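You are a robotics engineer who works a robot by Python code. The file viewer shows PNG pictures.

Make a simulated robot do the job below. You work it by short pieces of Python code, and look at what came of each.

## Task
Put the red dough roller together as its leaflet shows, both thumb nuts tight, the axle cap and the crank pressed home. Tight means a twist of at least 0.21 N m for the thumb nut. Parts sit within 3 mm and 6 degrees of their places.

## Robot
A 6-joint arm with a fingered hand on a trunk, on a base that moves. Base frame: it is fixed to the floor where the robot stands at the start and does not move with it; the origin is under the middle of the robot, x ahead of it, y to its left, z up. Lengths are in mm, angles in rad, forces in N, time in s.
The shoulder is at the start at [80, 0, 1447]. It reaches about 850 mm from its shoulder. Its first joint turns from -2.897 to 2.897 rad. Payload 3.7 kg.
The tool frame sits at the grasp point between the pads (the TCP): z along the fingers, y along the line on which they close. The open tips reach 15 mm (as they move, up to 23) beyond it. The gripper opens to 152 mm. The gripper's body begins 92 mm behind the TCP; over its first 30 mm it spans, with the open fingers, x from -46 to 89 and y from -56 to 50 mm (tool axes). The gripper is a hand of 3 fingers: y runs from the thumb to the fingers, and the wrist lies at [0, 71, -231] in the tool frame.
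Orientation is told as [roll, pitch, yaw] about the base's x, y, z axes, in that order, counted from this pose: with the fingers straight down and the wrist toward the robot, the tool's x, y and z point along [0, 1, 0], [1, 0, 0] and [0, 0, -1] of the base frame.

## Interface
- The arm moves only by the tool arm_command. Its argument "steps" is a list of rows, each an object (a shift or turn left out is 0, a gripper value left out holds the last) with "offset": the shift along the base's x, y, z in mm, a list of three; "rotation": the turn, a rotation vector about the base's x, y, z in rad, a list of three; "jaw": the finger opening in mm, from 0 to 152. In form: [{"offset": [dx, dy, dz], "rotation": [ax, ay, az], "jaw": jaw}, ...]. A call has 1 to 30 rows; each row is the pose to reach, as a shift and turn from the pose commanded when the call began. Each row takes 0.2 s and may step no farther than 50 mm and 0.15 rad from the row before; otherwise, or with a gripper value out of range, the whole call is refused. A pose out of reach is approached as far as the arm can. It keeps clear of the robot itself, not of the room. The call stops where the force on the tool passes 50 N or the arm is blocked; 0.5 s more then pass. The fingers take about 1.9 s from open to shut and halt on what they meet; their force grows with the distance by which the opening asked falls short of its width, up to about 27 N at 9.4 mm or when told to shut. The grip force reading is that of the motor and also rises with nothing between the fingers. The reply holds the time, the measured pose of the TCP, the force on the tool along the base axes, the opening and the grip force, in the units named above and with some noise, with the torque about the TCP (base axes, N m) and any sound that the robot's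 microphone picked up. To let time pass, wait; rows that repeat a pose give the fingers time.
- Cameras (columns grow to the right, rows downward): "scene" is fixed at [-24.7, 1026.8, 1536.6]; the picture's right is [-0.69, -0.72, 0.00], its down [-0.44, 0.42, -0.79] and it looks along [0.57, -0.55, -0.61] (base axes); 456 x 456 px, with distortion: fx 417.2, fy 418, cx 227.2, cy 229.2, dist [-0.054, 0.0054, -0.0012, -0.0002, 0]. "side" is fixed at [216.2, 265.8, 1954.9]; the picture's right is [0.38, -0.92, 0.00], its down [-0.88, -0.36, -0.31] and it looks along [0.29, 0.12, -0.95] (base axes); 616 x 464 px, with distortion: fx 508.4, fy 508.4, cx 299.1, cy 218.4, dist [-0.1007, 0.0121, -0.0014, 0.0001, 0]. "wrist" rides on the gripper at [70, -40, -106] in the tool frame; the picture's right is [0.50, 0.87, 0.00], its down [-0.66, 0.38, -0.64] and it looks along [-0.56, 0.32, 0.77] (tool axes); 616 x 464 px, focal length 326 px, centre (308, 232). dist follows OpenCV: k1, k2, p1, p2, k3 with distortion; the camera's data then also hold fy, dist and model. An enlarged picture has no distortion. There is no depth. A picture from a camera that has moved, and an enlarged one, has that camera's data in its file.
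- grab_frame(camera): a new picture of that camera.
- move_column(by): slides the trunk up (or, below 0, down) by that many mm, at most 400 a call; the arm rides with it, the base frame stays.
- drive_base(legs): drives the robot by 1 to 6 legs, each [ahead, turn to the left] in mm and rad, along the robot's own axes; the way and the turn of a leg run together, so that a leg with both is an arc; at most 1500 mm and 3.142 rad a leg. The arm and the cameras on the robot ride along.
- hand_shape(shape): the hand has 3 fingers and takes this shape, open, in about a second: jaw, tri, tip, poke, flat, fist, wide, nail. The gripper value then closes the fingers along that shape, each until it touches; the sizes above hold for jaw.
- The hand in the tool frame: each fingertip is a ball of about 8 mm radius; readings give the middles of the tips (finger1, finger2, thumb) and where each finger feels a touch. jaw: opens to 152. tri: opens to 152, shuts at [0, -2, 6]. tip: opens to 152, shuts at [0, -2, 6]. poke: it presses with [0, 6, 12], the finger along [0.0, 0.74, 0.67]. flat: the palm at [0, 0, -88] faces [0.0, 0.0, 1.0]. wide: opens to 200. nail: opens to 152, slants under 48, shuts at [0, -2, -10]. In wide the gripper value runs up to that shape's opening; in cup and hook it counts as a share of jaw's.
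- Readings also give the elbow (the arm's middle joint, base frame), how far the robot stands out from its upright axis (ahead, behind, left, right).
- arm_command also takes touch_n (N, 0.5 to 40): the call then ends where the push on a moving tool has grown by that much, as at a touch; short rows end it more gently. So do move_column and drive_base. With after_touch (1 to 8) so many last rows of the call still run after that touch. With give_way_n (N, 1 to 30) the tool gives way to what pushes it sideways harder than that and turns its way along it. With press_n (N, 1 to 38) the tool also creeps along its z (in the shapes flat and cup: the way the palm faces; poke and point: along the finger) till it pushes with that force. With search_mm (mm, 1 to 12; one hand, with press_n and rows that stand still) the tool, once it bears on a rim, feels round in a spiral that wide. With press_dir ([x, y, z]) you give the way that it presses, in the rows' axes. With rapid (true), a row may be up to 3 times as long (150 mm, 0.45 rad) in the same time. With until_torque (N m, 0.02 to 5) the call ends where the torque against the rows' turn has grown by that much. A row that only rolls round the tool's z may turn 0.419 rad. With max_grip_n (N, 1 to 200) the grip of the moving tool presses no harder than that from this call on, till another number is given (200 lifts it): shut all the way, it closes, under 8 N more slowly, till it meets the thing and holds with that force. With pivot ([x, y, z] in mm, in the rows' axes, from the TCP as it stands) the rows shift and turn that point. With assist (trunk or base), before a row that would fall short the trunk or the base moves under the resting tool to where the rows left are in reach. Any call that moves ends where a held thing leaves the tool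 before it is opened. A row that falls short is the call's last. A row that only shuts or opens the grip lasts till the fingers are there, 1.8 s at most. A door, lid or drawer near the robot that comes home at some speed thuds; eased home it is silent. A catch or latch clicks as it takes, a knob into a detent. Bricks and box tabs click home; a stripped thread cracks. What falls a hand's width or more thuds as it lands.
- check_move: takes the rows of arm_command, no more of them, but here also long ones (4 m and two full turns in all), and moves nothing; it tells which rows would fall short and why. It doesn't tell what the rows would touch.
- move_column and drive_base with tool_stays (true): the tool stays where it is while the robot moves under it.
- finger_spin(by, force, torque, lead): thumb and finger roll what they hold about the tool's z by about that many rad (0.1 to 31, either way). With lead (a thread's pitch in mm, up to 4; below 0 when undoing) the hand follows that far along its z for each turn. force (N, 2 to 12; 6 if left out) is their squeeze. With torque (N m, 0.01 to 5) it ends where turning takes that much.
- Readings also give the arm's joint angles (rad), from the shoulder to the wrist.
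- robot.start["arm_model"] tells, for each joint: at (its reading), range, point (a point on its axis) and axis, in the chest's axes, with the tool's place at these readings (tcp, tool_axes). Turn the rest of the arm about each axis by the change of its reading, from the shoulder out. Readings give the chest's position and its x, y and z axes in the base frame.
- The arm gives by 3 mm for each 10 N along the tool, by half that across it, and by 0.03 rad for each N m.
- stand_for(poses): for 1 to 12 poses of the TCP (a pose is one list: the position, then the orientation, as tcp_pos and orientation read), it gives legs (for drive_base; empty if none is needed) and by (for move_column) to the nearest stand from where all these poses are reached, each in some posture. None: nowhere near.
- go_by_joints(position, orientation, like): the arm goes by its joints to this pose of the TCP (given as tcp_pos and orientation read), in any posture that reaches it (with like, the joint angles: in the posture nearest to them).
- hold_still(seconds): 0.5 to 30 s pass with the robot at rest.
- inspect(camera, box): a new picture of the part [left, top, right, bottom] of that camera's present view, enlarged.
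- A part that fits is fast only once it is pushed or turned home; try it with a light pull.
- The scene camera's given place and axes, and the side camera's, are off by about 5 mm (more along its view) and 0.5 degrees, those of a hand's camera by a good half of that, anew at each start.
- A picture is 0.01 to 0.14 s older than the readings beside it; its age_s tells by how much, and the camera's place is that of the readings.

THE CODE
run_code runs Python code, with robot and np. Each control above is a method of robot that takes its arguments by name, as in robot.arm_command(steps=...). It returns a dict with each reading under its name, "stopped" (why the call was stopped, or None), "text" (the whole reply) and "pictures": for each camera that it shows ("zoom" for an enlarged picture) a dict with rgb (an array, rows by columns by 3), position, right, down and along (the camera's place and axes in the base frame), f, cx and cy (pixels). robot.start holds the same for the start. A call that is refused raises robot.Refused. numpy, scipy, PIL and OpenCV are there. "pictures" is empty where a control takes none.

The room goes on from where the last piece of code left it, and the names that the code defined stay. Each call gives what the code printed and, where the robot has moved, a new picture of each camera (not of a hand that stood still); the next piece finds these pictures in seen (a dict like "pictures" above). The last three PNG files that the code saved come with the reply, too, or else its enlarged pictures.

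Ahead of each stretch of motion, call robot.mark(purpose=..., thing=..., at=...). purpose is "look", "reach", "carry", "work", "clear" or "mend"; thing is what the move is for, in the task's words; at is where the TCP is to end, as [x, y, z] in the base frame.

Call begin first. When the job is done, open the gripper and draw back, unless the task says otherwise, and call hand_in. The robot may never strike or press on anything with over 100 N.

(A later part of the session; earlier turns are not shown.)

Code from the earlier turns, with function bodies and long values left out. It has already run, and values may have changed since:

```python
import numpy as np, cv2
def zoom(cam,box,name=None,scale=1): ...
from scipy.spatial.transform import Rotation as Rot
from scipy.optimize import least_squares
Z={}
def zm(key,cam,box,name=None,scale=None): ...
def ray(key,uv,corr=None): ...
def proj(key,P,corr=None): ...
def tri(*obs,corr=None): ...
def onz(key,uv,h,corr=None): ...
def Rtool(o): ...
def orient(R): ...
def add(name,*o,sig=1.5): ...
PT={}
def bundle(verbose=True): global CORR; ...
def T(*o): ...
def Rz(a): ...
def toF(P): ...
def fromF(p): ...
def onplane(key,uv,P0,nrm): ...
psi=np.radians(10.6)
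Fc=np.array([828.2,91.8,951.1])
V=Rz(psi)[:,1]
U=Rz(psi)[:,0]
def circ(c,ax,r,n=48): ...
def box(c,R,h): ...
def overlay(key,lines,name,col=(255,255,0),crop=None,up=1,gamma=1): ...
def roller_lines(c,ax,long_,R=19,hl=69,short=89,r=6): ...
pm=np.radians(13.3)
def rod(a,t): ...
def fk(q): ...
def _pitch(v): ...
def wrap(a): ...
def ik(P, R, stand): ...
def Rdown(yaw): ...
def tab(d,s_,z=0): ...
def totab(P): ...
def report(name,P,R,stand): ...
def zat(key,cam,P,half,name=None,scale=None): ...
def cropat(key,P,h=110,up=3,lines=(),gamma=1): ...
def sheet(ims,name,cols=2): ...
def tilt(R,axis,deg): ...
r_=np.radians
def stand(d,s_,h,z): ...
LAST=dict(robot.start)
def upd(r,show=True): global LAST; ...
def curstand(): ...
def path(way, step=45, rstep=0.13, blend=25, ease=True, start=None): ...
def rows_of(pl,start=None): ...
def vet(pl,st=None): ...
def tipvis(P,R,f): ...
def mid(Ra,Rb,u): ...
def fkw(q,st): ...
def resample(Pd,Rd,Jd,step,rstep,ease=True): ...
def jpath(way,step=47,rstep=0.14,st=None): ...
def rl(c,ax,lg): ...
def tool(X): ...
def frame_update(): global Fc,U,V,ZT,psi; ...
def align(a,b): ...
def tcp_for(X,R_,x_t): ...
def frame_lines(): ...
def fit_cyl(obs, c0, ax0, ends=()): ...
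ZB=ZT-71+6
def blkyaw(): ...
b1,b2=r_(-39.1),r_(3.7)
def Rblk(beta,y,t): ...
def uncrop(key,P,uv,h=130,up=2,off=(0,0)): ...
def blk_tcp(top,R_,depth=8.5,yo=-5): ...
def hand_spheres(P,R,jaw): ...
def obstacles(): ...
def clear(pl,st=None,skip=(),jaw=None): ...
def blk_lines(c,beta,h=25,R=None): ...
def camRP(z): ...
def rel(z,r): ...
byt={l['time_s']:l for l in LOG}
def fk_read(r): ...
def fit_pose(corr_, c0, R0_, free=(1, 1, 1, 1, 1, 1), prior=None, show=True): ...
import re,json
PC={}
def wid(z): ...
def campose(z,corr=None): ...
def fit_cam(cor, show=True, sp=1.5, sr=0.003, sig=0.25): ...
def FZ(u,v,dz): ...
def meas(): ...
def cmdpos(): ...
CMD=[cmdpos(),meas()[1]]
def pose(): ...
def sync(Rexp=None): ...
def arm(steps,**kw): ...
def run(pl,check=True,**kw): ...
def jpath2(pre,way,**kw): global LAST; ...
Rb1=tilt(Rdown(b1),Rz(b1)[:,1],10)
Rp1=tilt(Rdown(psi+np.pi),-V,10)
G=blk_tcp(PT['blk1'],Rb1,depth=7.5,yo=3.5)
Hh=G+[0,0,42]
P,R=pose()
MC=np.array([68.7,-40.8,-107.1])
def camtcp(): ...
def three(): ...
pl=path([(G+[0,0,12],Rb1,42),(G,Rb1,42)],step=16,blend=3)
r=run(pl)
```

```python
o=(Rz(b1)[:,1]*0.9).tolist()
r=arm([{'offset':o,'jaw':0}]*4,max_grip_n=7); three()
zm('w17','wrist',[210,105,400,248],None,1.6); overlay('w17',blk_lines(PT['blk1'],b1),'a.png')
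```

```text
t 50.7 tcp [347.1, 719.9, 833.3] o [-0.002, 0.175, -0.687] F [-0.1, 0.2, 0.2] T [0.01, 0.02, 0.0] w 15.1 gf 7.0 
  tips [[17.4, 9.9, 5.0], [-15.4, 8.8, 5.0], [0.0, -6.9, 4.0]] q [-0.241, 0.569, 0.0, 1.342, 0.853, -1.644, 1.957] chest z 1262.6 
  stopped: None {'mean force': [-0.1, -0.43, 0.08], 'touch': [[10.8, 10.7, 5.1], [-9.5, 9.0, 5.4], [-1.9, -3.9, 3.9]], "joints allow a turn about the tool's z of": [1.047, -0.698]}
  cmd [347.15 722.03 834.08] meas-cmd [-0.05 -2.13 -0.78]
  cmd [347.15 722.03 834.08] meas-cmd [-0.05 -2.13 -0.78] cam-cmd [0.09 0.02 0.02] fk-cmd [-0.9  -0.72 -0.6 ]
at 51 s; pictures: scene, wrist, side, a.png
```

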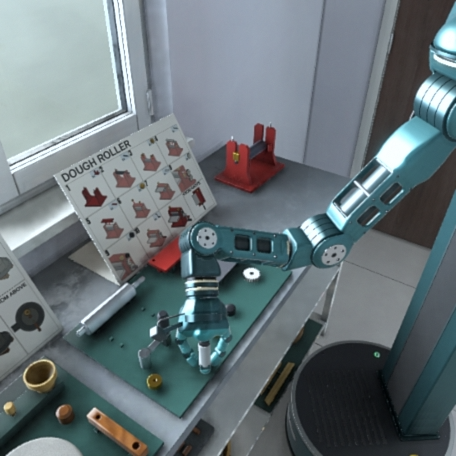

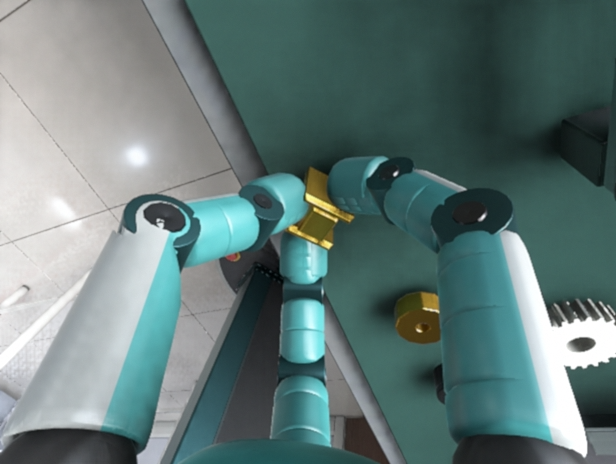

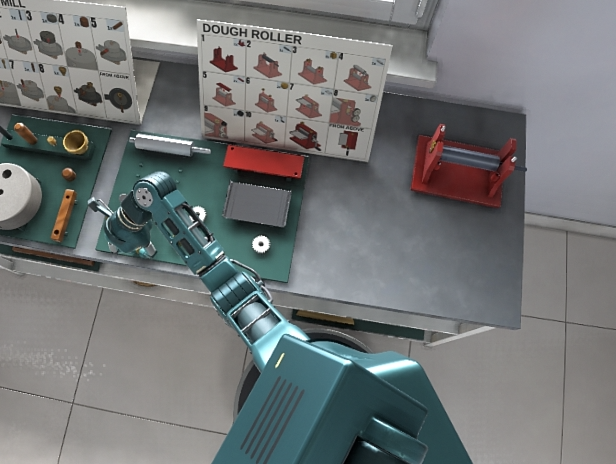

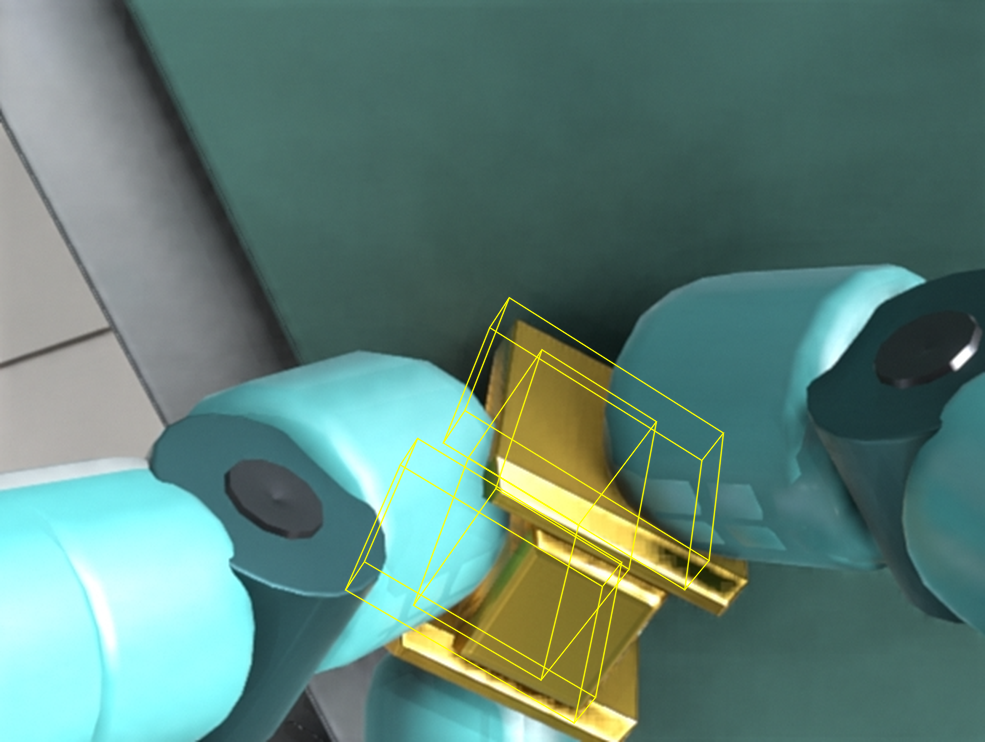

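```python
zm('w17','wrist',[250,155,385,257],'a.png',1.6)
zat('c17','scene',PT['blk1'],20,'b.png'); zat('s17','side',PT['blk1'],25,'c.png')
```

```text
at 51 s; pictures: a.png, b.png, c.png
```

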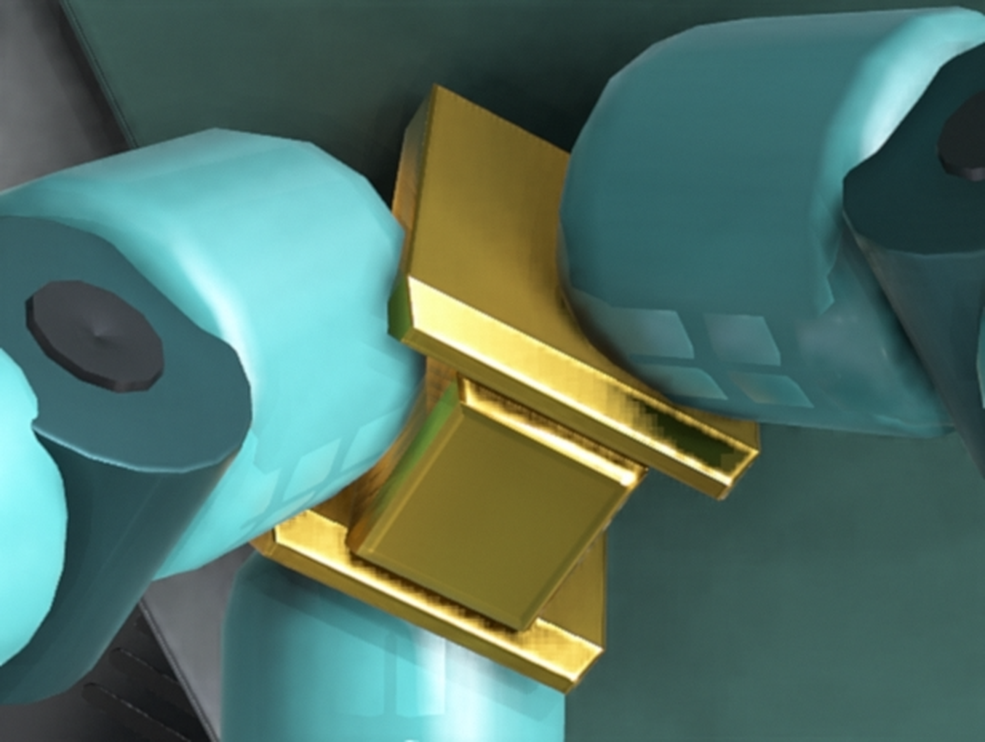

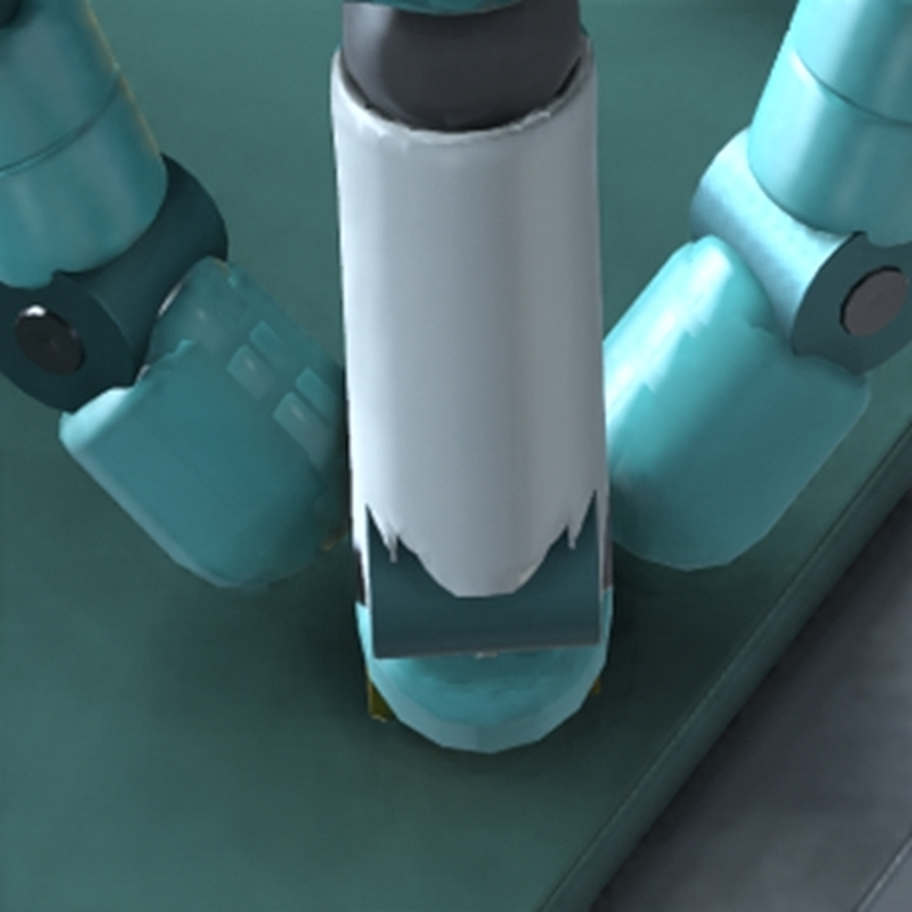

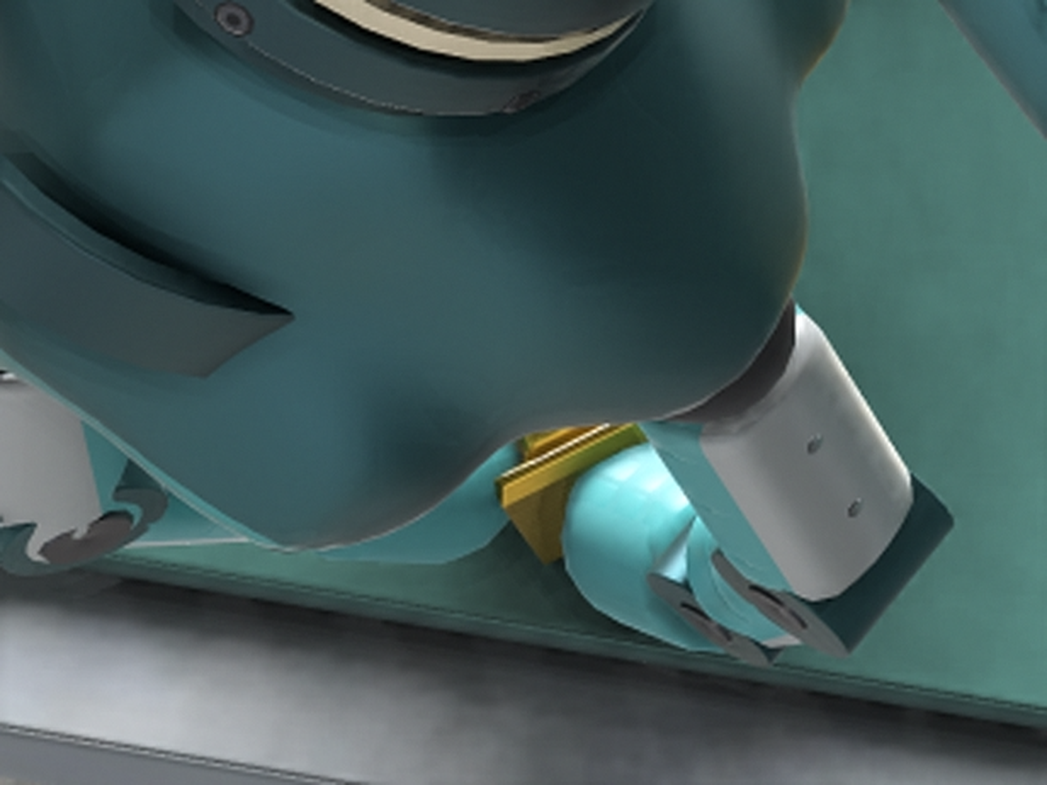

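```python
def blk_lines(c,beta,h=25.6,R=None):
    R=Rz(beta) if R is None else R; m=np.array(c)-R[:,2]*h/2
    return box(m+R[:,1]*8.15,R,[11,1.65,h/2-1.8])+box(m-R[:,1]*8.15,R,[11,1.65,h/2-1.8])+box(m,R,[6,6.5,h/2])
BW=[((436,86),(-11,9.8,-23.8)),((408,277),(-11,9.8,-1.8)),((757,452),(11,9.8,-1.8)),((413,332),(-10.4,8.6,0)),((724,486),(10.4,8.6,0)),((603,651),(11,-6.5,-1.8)),((569,690),(10.4,-8.15,0)),((272,545),(-10.4,-8.15,0)),((462,404),(-5.2,5.7,0)),((628,488),(5.2,5.7,0)),((524,622),(5.2,-5.7,0)),((360,546),(-5.2,-5.7,0))]
cor=[('w17',a,b) for a,b in BW]+[('s17',(502,503),(-11,-9.8,-1.8)),('s17',(545,566),(-11,-9.8,-23.8)),('c17',(372,716),(-11,9.8,-23.8))]
cb,Rb=fit_pose(cor,PT['blk1'],Rz(b1)); print(cb,np.degrees(Rot.from_matrix(Rb).as_euler('xyz')))
def best(): return (meas()[0]+camtcp()+fk_read(LAST)[0])/3,CMD[1]
P,R=best(); cb_t=(cb-P)@R; Rb_t=R.T@Rb; print(cb_t,[Rb.T@(P+R@np.array(f)-cb) for f in LAST['fingertips']])
Rp=Rz(psi+np.pi)@Rb_t.T; print(Rp[:,2]@Rz(psi))
Hs=tcp_for(FZ(0,-81,25.6+20),Rp,cb_t); E=tcp_for(FZ(0,-81,25.6-14),Rp,cb_t)
report('hover',Hs,Rp,curstand());report('end',E,Rp,curstand())
overlay('w17',blk_lines(cb,0,R=Rb),'a.png')
```

```text
res mm [0.64 0.31 0.41 0.6  0.64 0.34 0.47 0.72 0.15 0.18 0.23 0.17 0.55 0.31 0.4 ]
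[351.25 716.64 836.63] [ -0.67   7.17 -38.34]
[-0.68  5.59 -4.03] [array([ 4.12, 18.14, -9.01]), array([  2.54, -14.64,  -9.37]), array([-12.86,   0.96,  -7.39])]
[ 0.05 -0.01 -1.  ]
hover D=603 ('q', array([ 1.24,  1.29,  0.47,  0.41, -1.14,  2.52]), 'm 0.44', 'el', array([  64.,  -19., 1203.])) flip m -0.18
end D=606 ('q', array([ 1.24,  1.29,  0.35,  0.44, -1.02,  2.46]), 'm 0.31', 'el', array([  64.,  -19., 1203.])) flip m -0.06
at 51 s; pictures: a.png
```

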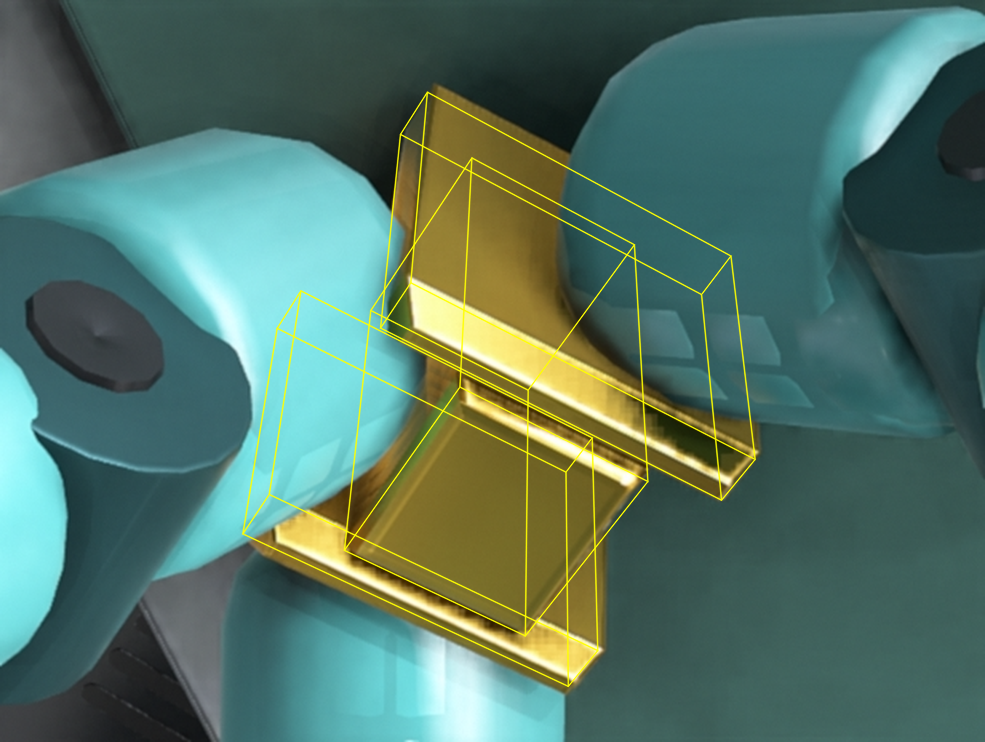

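```python
P,R=pose()
robot.mark(purpose='carry',thing='brass block',at=E.round().tolist())
Rw=tilt(Rdown(r_(-62)),[.6,-.8,0],8)
pre=[(P+[0,0,8],R,None),(P+[0,0,30],R,None)]
pl=jpath2(pre,[(tab(75,500,930),Rw)],step=45)
vet(pl); clear(pl); r=run(pl)
r=upd(robot.drive_base(legs=[[0,float(r_(-25))]])); sync(); three(); print(totab(np.array(r['chest position'])),np.degrees(curstand()[2]-pm))
zm('w18','wrist',[250,155,385,257],'a.png',1.6)
```

```text
rows 7 Dmax 516 joint margin 0.06 max dq 0.17 lowest elbow [-76. 297. 969.]
clear {'table': (9, 0, 9), 'handle': (21, 2, 3)}
t 52.5 tcp [412.3, 611.9, 931.1] o [0.142, 0.024, -1.078] F [0.8, 1.0, -1.1] T [-0.03, 0.05, 0.02] w 14.4 gf 6.9 
  tips [[17.4, 9.9, 5.0], [-15.4, 8.8, 5.0], [0.0, -6.9, 4.0]] q [-0.112, 0.438, 0.0, 2.063, 0.621, -1.943, 2.381] chest z 1262.6 
  stopped: None {'touch': [[11.1, 9.4, 4.7], [-9.0, 9.2, 4.3], [-1.5, -4.2, 4.4]], "joints allow a turn about the tool's z of": [0.698, -0.175]}
  cmd [412.43 611.28 930.02] meas-cmd [-0.13  0.62  1.08]
t 54.3 tcp [573.4, 461.0, 930.2] o [0.142, 0.019, -1.525] F [-0.4, -0.2, -1.2] T [0.0, 0.0, 0.0] w 14.4 gf 6.8 
  tips [[17.4, 9.9, 5.0], [-15.4, 8.8, 5.0], [0.0, -6.9, 4.0]] q [-0.117, 0.438, 0.0, 2.063, 0.613, -1.941, 2.388] chest z 1263.0 
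  stopped: None {'touch': [[10.8, 9.6, 4.7], [-9.0, 9.2, 5.5], [-1.2, -3.5, 4.1]]}
  cmd [573.37 461.78 930.6 ] meas-cmd [ 0.03 -0.78 -0.4 ] cam-cmd [ 0.6  -0.15 -1.2 ] fk-cmd [-0.13  1.17  0.19]
[-273.21  134.73 1263.  ] 9.785738528078074
at 54 s; pictures: scene, wrist, side, a.png
```

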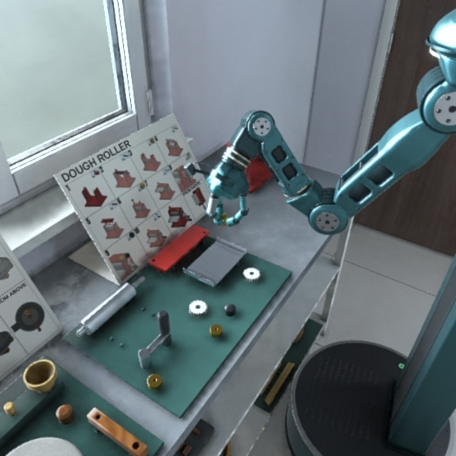

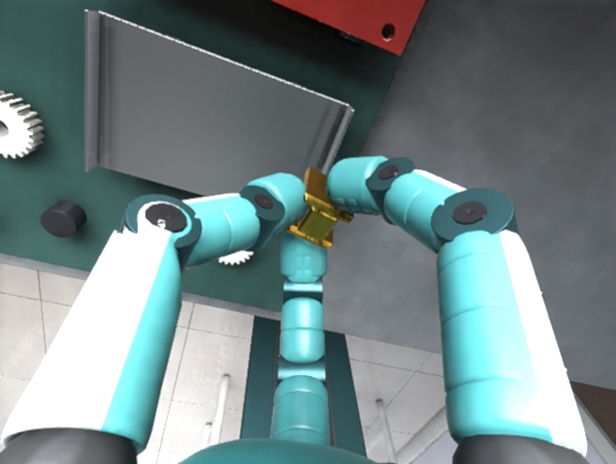

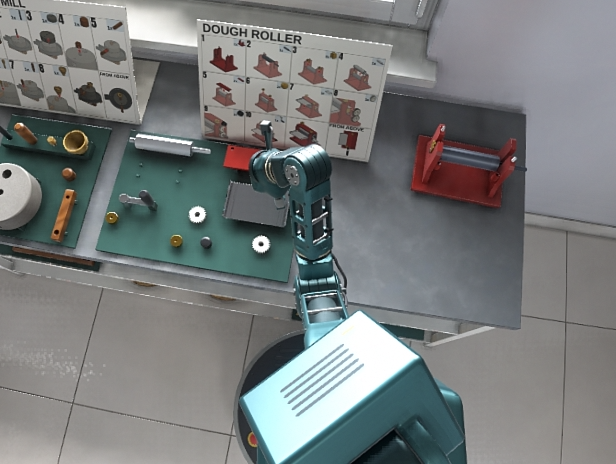

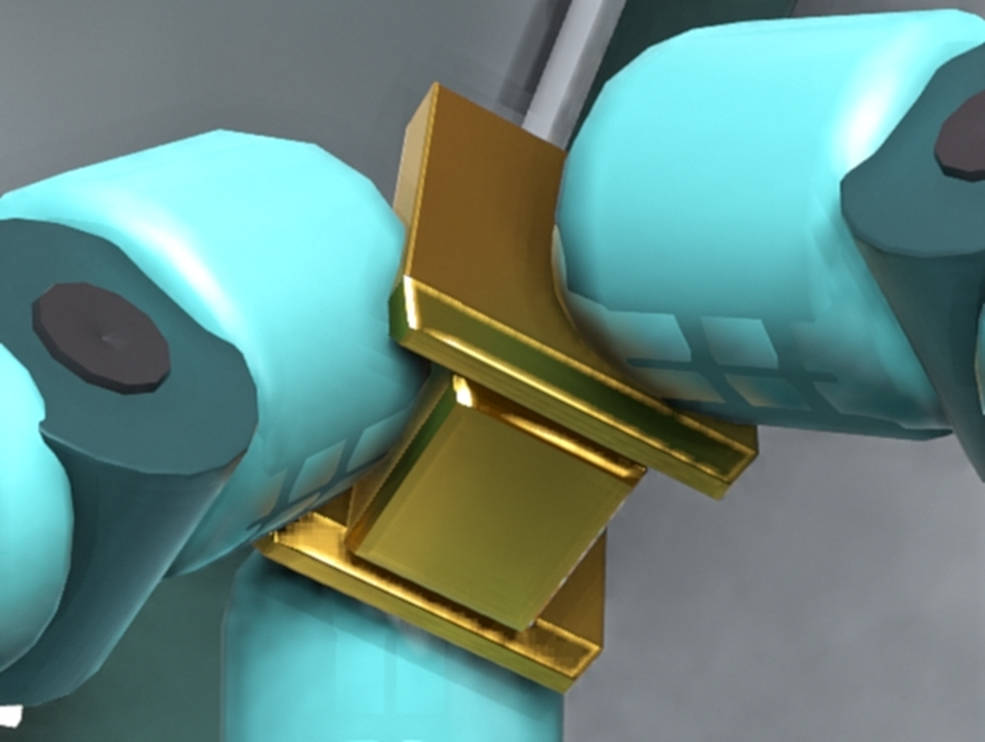

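```python
zm('wT','wrist',[60,0,430,279],None,2)
report('hover',Hs,Rp,curstand());report('end',E,Rp,curstand())
Hs=tcp_for(FZ(0,-81,25.6+14),Rp,cb_t)
pl=jpath([(Hs+Rz(psi)@[-25,160,22],tilt(Rz(.45)@Rp,-V,8)),(Hs+Rz(psi)@[0,35,10],Rp),(Hs,Rp)],step=45)
vet(pl); clear(pl); print(np.array([toF(p) for p,_,_ in pl]).round().T)
r=run(pl); three()
P,R=best(); cb=P+R@cb_t; Rb=R@Rb_t
ls=blk_lines(cb,0,R=Rb)+frame_lines()
zm('w19','wrist',[200,105,410,263],None,1.6); overlay('w19',ls,'a.png',gamma=.75)
zat('c19','scene',cb-[0,0,25],20); overlay('c19',ls,'b.png',gamma=.7)
zat('s19','side',cb-[0,0,25],30); overlay('s19',ls,'c.png',gamma=.7)
```

```text
hover D=573 ('q', array([ 0.77,  1.1 ,  0.92,  0.36, -1.35,  2.64]), 'm 0.36', 'el', array([  70.,  -32., 1140.])) flip m -0.39
end D=577 ('q', array([ 0.77,  1.06,  0.88,  0.36, -1.28,  2.61]), 'm 0.39', 'el', array([  65.,  -29., 1126.])) flip m -0.32
rows 14 Dmax 574 joint margin 0.07 max dq 0.21 lowest elbow [-19. 191. 971.]
clear {'plateR': (21, 13, 19), 'studR': (13, 13, 9)}
[[-165. -139. -116.  -96.  -78.  -62.  -48.  -35.  -21.   -8.   -0.    4.    6.    6.]
 [ 394.  359.  323.  285.  246.  206.  166.  125.   84.   47.   15.  -19.  -61.  -82.]
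 [ 936.  946.  956.  965.  973.  981.  989.  998. 1008. 1014. 1011. 1005.  994.  988.]]
t 57.6 tcp [845.6, 13.0, 986.4] o [0.006, 0.045, -2.974] F [-0.2, 0.0, -2.0] T [0.01, 0.01, -0.03] w 14.4 gf 6.8 
  tips [[17.4, 9.9, 5.0], [-15.4, 8.8, 5.0], [0.0, -6.9, 4.0]] q [0.771, 1.093, 0.0, 0.909, 0.356, -1.344, 2.642] chest z 1262.2 
  stopped: None {'touch': [[11.4, 10.4, 5.2], [-8.9, 8.5, 4.7], [-0.6, -4.0, 3.2]], "joints allow a turn about the tool's z of": [0.349, -0.524]}
  cmd [845.82  12.97 987.77] meas-cmd [-0.22  0.03 -1.37]
  cmd [845.82  12.97 987.77] meas-cmd [-0.22  0.03 -1.37] cam-cmd [-2.81 -1.89 -1.97] fk-cmd [-0.13 -0.11 -0.81]
at 58 s; pictures: scene, wrist, side, a.png, b.png, c.png
```

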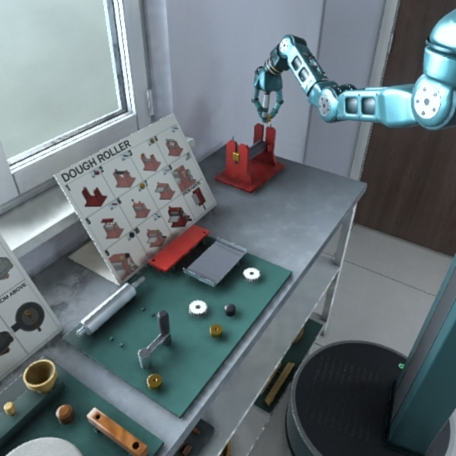

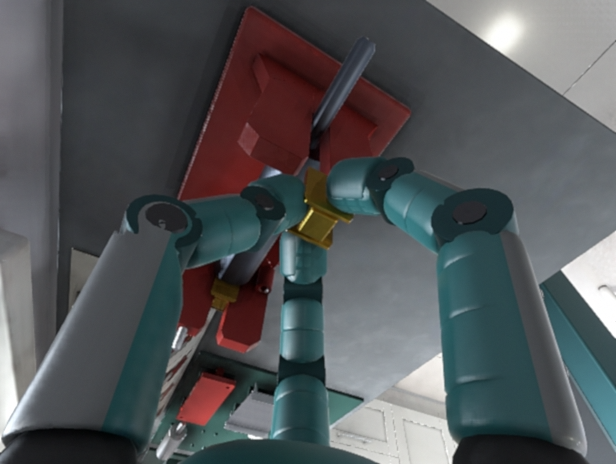

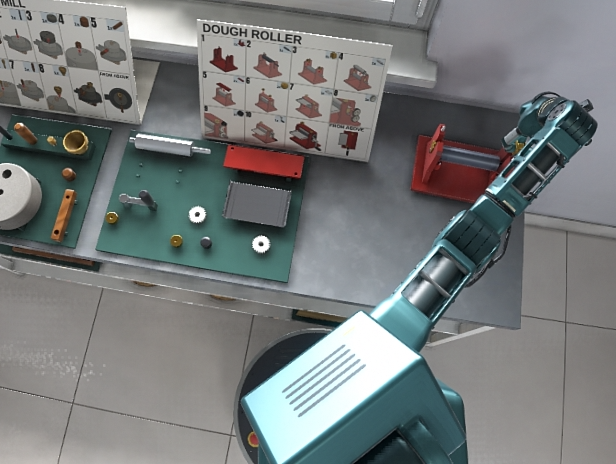

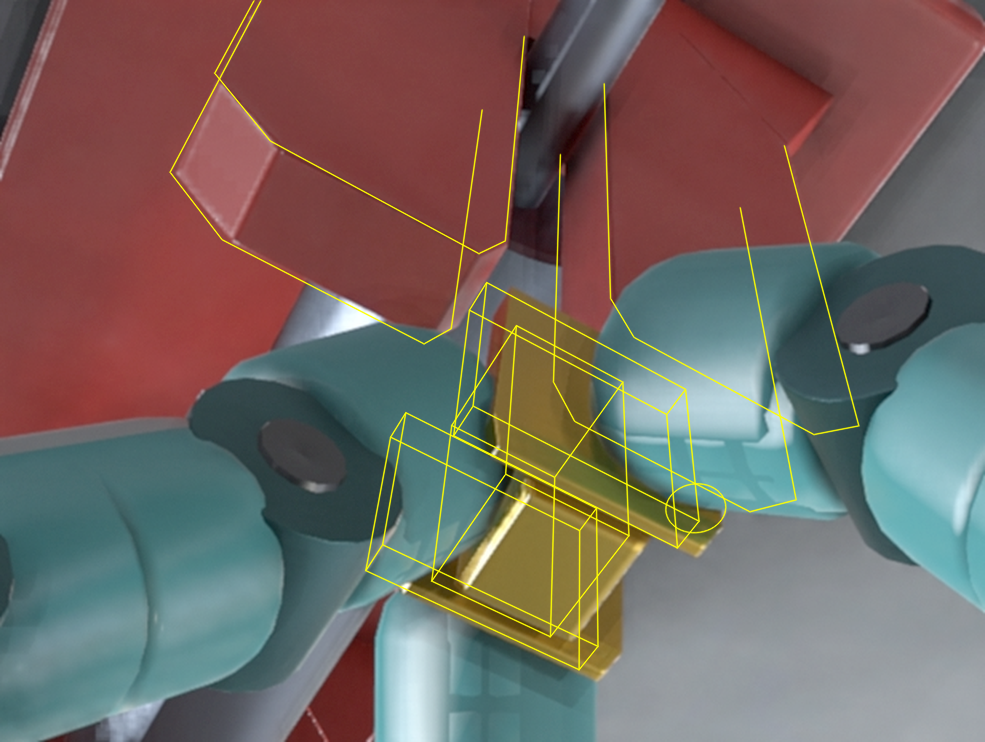

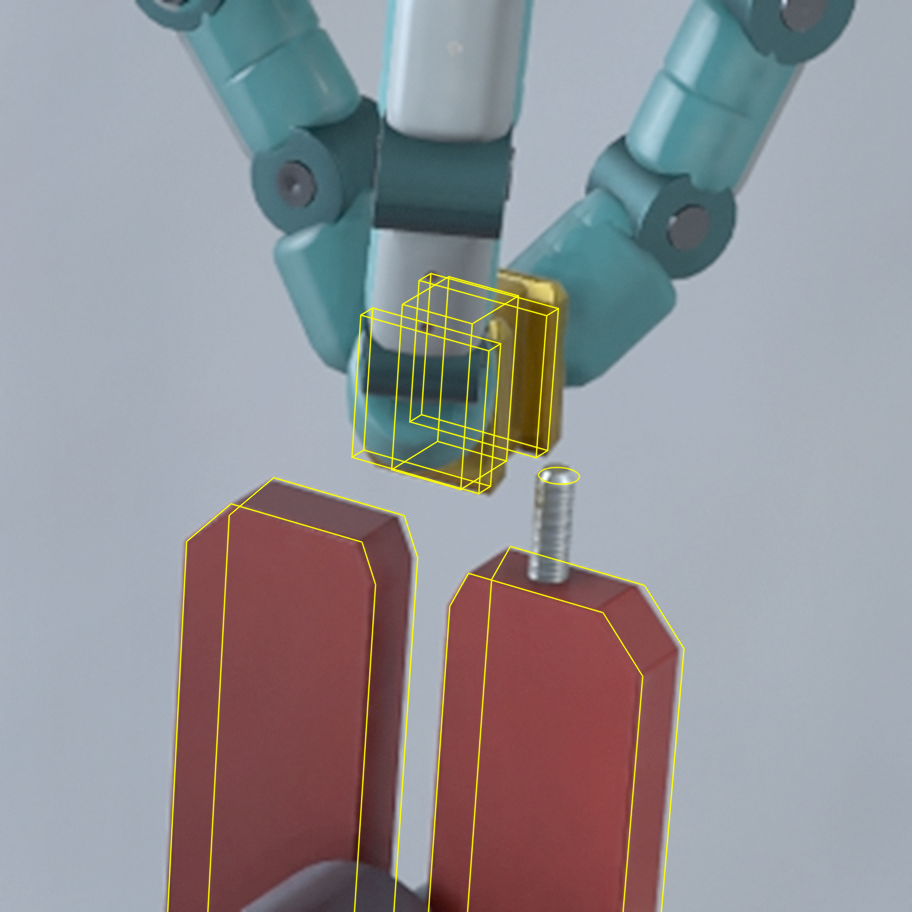

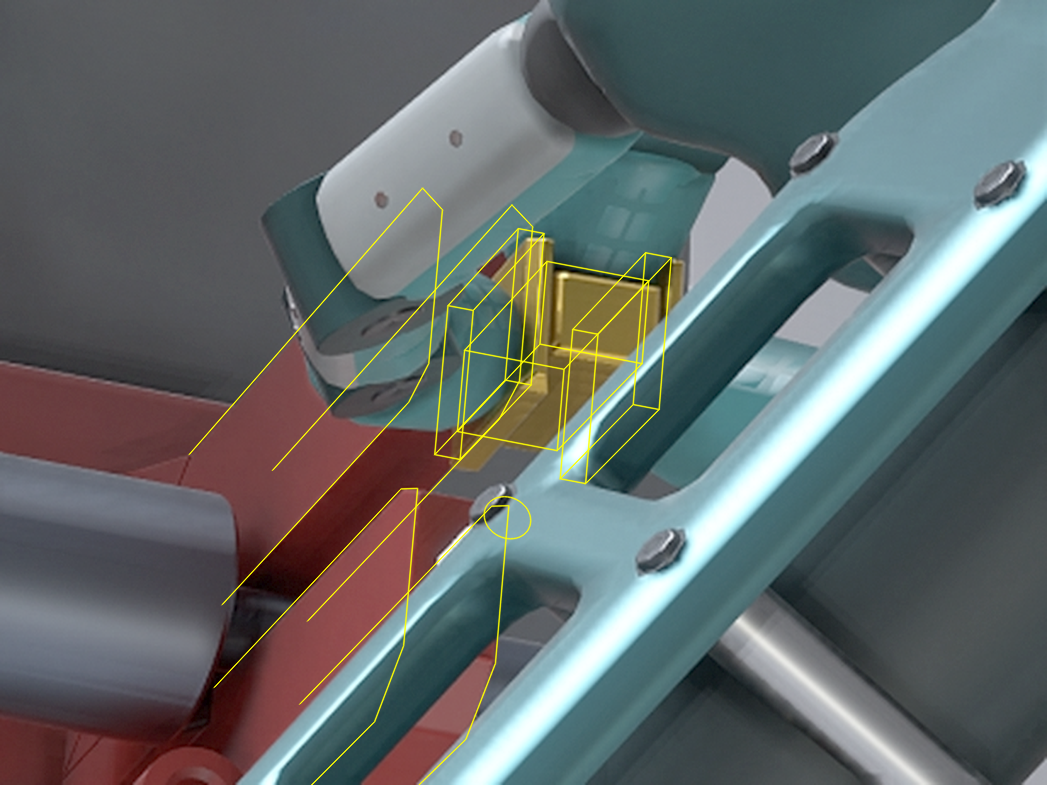

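```python
PC.clear()
add('Rfo',('w19',(278,150)),('w11f',(1179,493)),sig=2.5); add('Rfi',('w19',(233,237)),('w11f',(1124,486)),sig=2.5)
add('Lfo',('w11f',(196,333)),sig=2.5);add('Lfi',('w11f',(272,343)),sig=2.5); add('studL_top',('w11',(480,188)),('w12',(497,214)),('w13',(498,245)),sig=4); add('studR_top',('w11f',(1075,797)),sig=4)
bundle(); frame_update()
for n in ['Lfo','Lfi','Rfo','Rfi','studL_top','studR_top']: print(n,toF(PT[n])-[0,0,ZT])
```

```text
side [-1.43  1.67 -4.39] [-0.15 -0.14  0.03]
scene [-1.8  -1.47 -0.44] [-0.25  0.43  0.11]
wrist [ 1.75  1.47 -0.58] [ 0.08  0.01 -0.62]
cost 42.42486053360548 91
  off Lfo cF [-3.84  1.04]
  off Rfo w7 [-4.82  0.7 ]
  off studL_top w11 [ 1.02 -9.42]
  off studL_top w13 [9.24 3.22]
frame [824.37  92.2  952.3 ] [10.44 10.83] 167.44853749982602
Lfo [31.54 87.64  0.  ]
Lfi [31.77 76.08 -0.01]
Rfo [ 32.   -86.47   0.01]
Rfi [ 32.01 -75.43  -0.02]
studL_top [19.33 82.01 16.83]
studR_top [-20.25 -80.7   16.84]
at 58 s; pictures: none, as the robot has not moved
```

```python
def frame_update():
    global Fc,psi,U,V,ZT
    M={'Lfo':(32.2,86.8),'Lfi':(32.2,75.3),'Rfo':(32.2,-86.8),'Rfi':(32.2,-75.3),'studL_top':(20,81),'studR_top':(-20,-81)}
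    ZT=PT['studL_base'][2]
    sol=least_squares(lambda x:np.concatenate([x[:2]+Rz(x[2])[:2,:2]@np.array(m)-PT[n][:2] for n,m in M.items()]),[Fc[0],Fc[1],psi])
    Fc=np.r_[sol.x[:2],ZT]; psi=sol.x[2]; U,V=Rz(psi)[:,0],Rz(psi)[:,1]; print('frame',Fc,np.degrees(psi),sol.fun.round(1))
frame_update(); ZB=ZT-71+6
RM=np.mean([rel(Z[k],byt_)[1] for k,byt_ in [('w1',byt[4.6]),('w2',byt[9.7]),('w5',byt[16.9]),('w6',byt[18.1]),('w7',byt[22.5]),('w9',byt[32.2])]],0); u_,_,vt_=np.linalg.svd(RM); RM=u_@vt_
def toolof(z):
    p,Rc=camRP(z); R=Rc@RM.T; return p-R@MC,R
def true(): return toolof(robot.grab_frame(camera='wrist')['pictures']['wrist'])
def relrows(targets,start=None):
    # targets are true poses; shift them into commanded poses
    Pt,Rt=true(); P,R=pose(); return [(np.array(t[0])+P-Pt,(t[1] if len(t)>1 and t[1] is not None else Rt)@Rt.T@R)+tuple(t[2:]) for t in targets]
zm('w19b','wrist',[250,155,385,257],None,1.6)
cor=[('w19b',a,b) for a,b in BW]+[('s19',(563,276),(-5.2,-5.7,0)),('s19',(657,290),(-5.2,5.7,0)),('s19',(558,347),(5.2,-5.7,0)),('s19',(538,240),(-10.4,-8.15,0)),('s19',(460,469),(11,-8.15,-24.5)),('c19',(556,282),(10.4,8.15,0)),('c19',(541,456),(10.4,7.7,-25.6)),('c19',(488,493),(10.4,-8.6,-25.6))]
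cb,Rb=fit_pose(cor,cb,Rb)
print(toF(cb)-[0,0,ZT],np.degrees(Rot.from_matrix(Rz(-psi-np.pi)@Rb).as_euler('xyz')),'bottom',toF(cb-Rb[:,2]*25.6)-[0,0,ZT])
P,R=true(); cb_t=(cb-P)@R; Rb_t=R.T@Rb
ls=blk_lines(cb,0,R=Rb)+frame_lines()
overlay('w19',ls,'a.png',gamma=.75);overlay('c19',ls,'b.png',gamma=.7);overlay('s19',ls,'c.png',gamma=.7)
```

```text
frame [823.89  92.59 952.3 ] 10.767002542034067 [ 0.1 -0.3 -0.1 -0.3 -0.   0.2 -0.2  0.7  0.2 -0.5  0.   0.1]
res mm [0.82 0.39 0.3  0.65 0.71 0.22 0.57 0.76 0.08 0.15 0.16 0.17 0.26 0.64 0.24 1.   0.55 1.34 1.14 0.62]
[ -2.55 -82.62  39.84] [0.66 0.46 0.3 ] bottom [ -2.34 -82.91  14.24]
at 58 s; pictures: a.png, b.png, c.png
```

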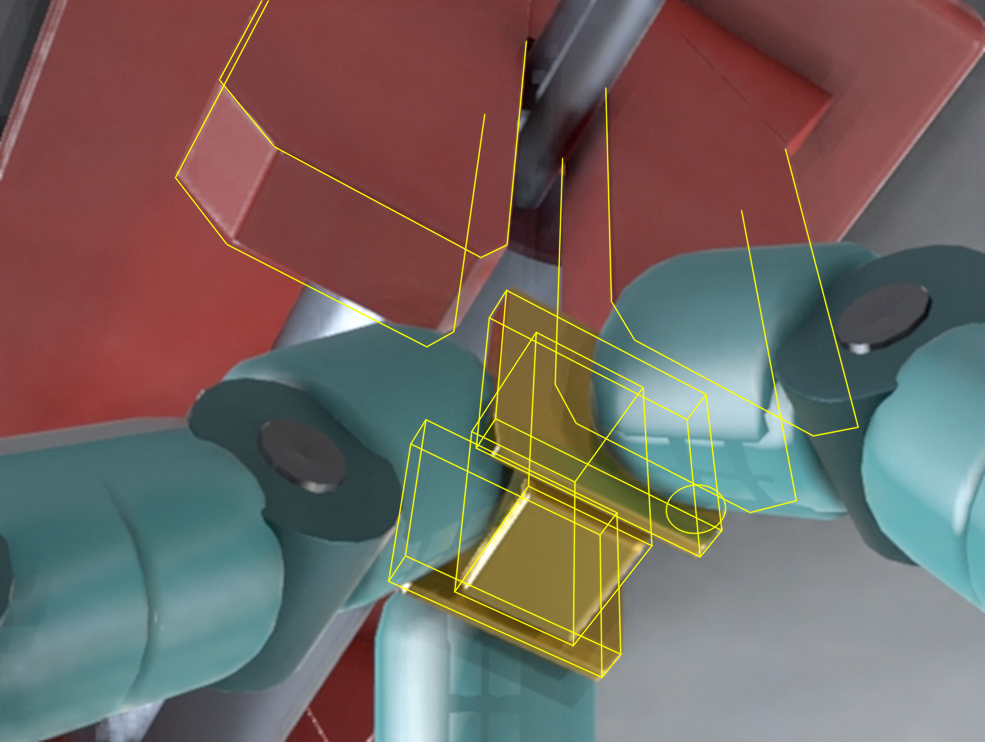

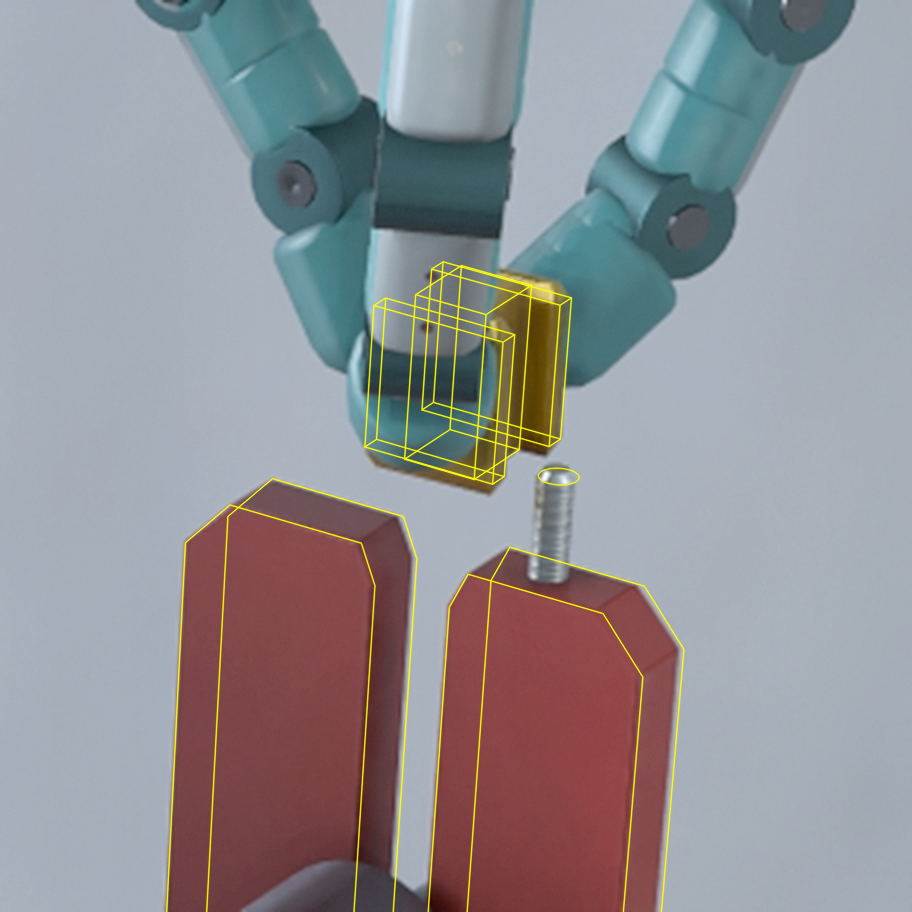

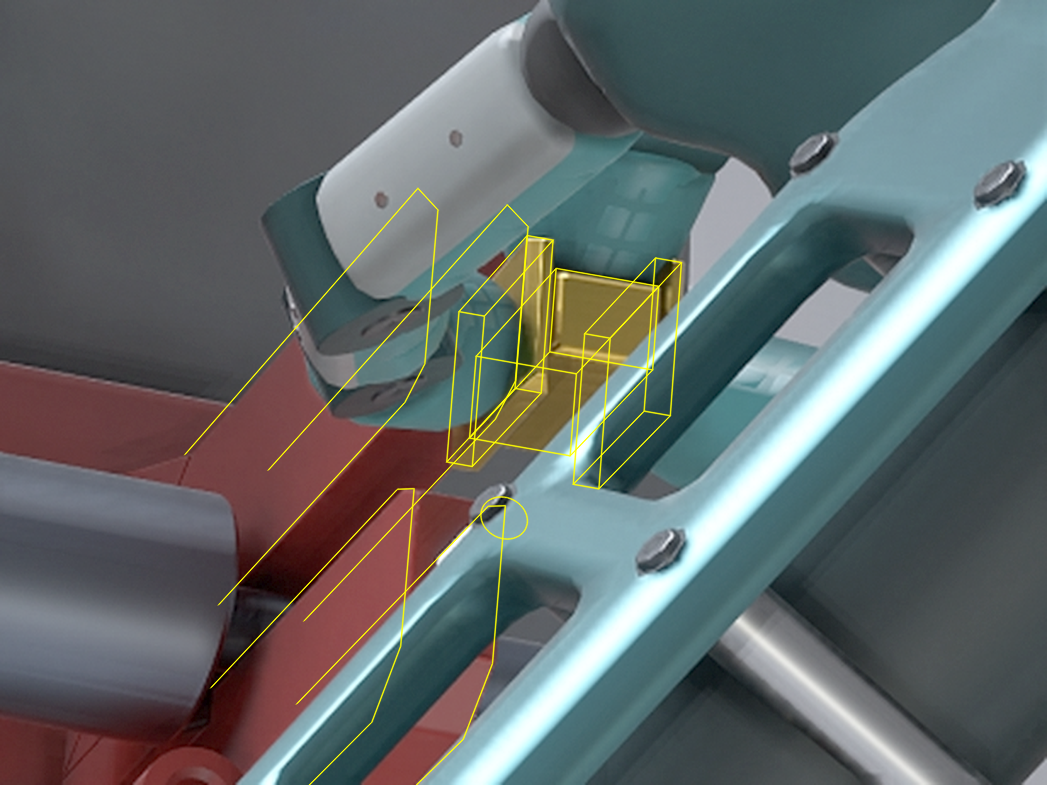

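```python
Rp=Rz(psi+np.pi)@Rb_t.T; W=tcp_for(FZ(0.1,-81.1,25.6+2.5),Rp,cb_t)
pl=path(relrows([(W,Rp)]),step=5,ease=False); r=run(pl)
P,R=true(); cb=P+R@cb_t; Rb=R@Rb_t; print(toF(cb-Rb[:,2]*25.6)-[0,0,ZT],np.degrees(Rot.from_matrix(Rz(-psi-np.pi)@Rb).as_euler('xyz')))
ls=blk_lines(cb,0,R=Rb)+frame_lines()
zm('w20','wrist',[200,105,410,263],None,1.6); overlay('w20',ls,'a.png',gamma=.75)
zat('c20','scene',cb-[0,0,25],20); overlay('c20',ls,'b.png',gamma=.7)
zat('s20','side',cb-[0,0,25],30); overlay('s20',ls,'c.png',gamma=.7)
```

```text
t 58.6 tcp [849.2, 15.2, 976.2] o [0.003, 0.04, -2.974] F [0.9, 0.8, -0.4] T [-0.02, -0.04, -0.02] w 14.4 gf 6.4 
  tips [[17.4, 9.9, 5.0], [-15.4, 8.8, 5.0], [0.0, -6.9, 4.0]] q [0.766, 1.1, 0.0, 0.85, 0.36, -1.3, 2.632] chest z 1262.2 
  stopped: None {'touch': [[11.7, 10.4, 4.9], [-9.5, 9.2, 4.8], [-0.1, -3.4, 3.9]], "joints allow a turn about the tool's z of": [0.349, -0.524]}
  cmd [848.04  15.03 975.95] meas-cmd [1.16 0.17 0.25]
[  2.84 -80.68   4.6 ] [0.28 0.19 0.26]
at 59 s; pictures: scene, wrist, side, a.png, b.png, c.png
```

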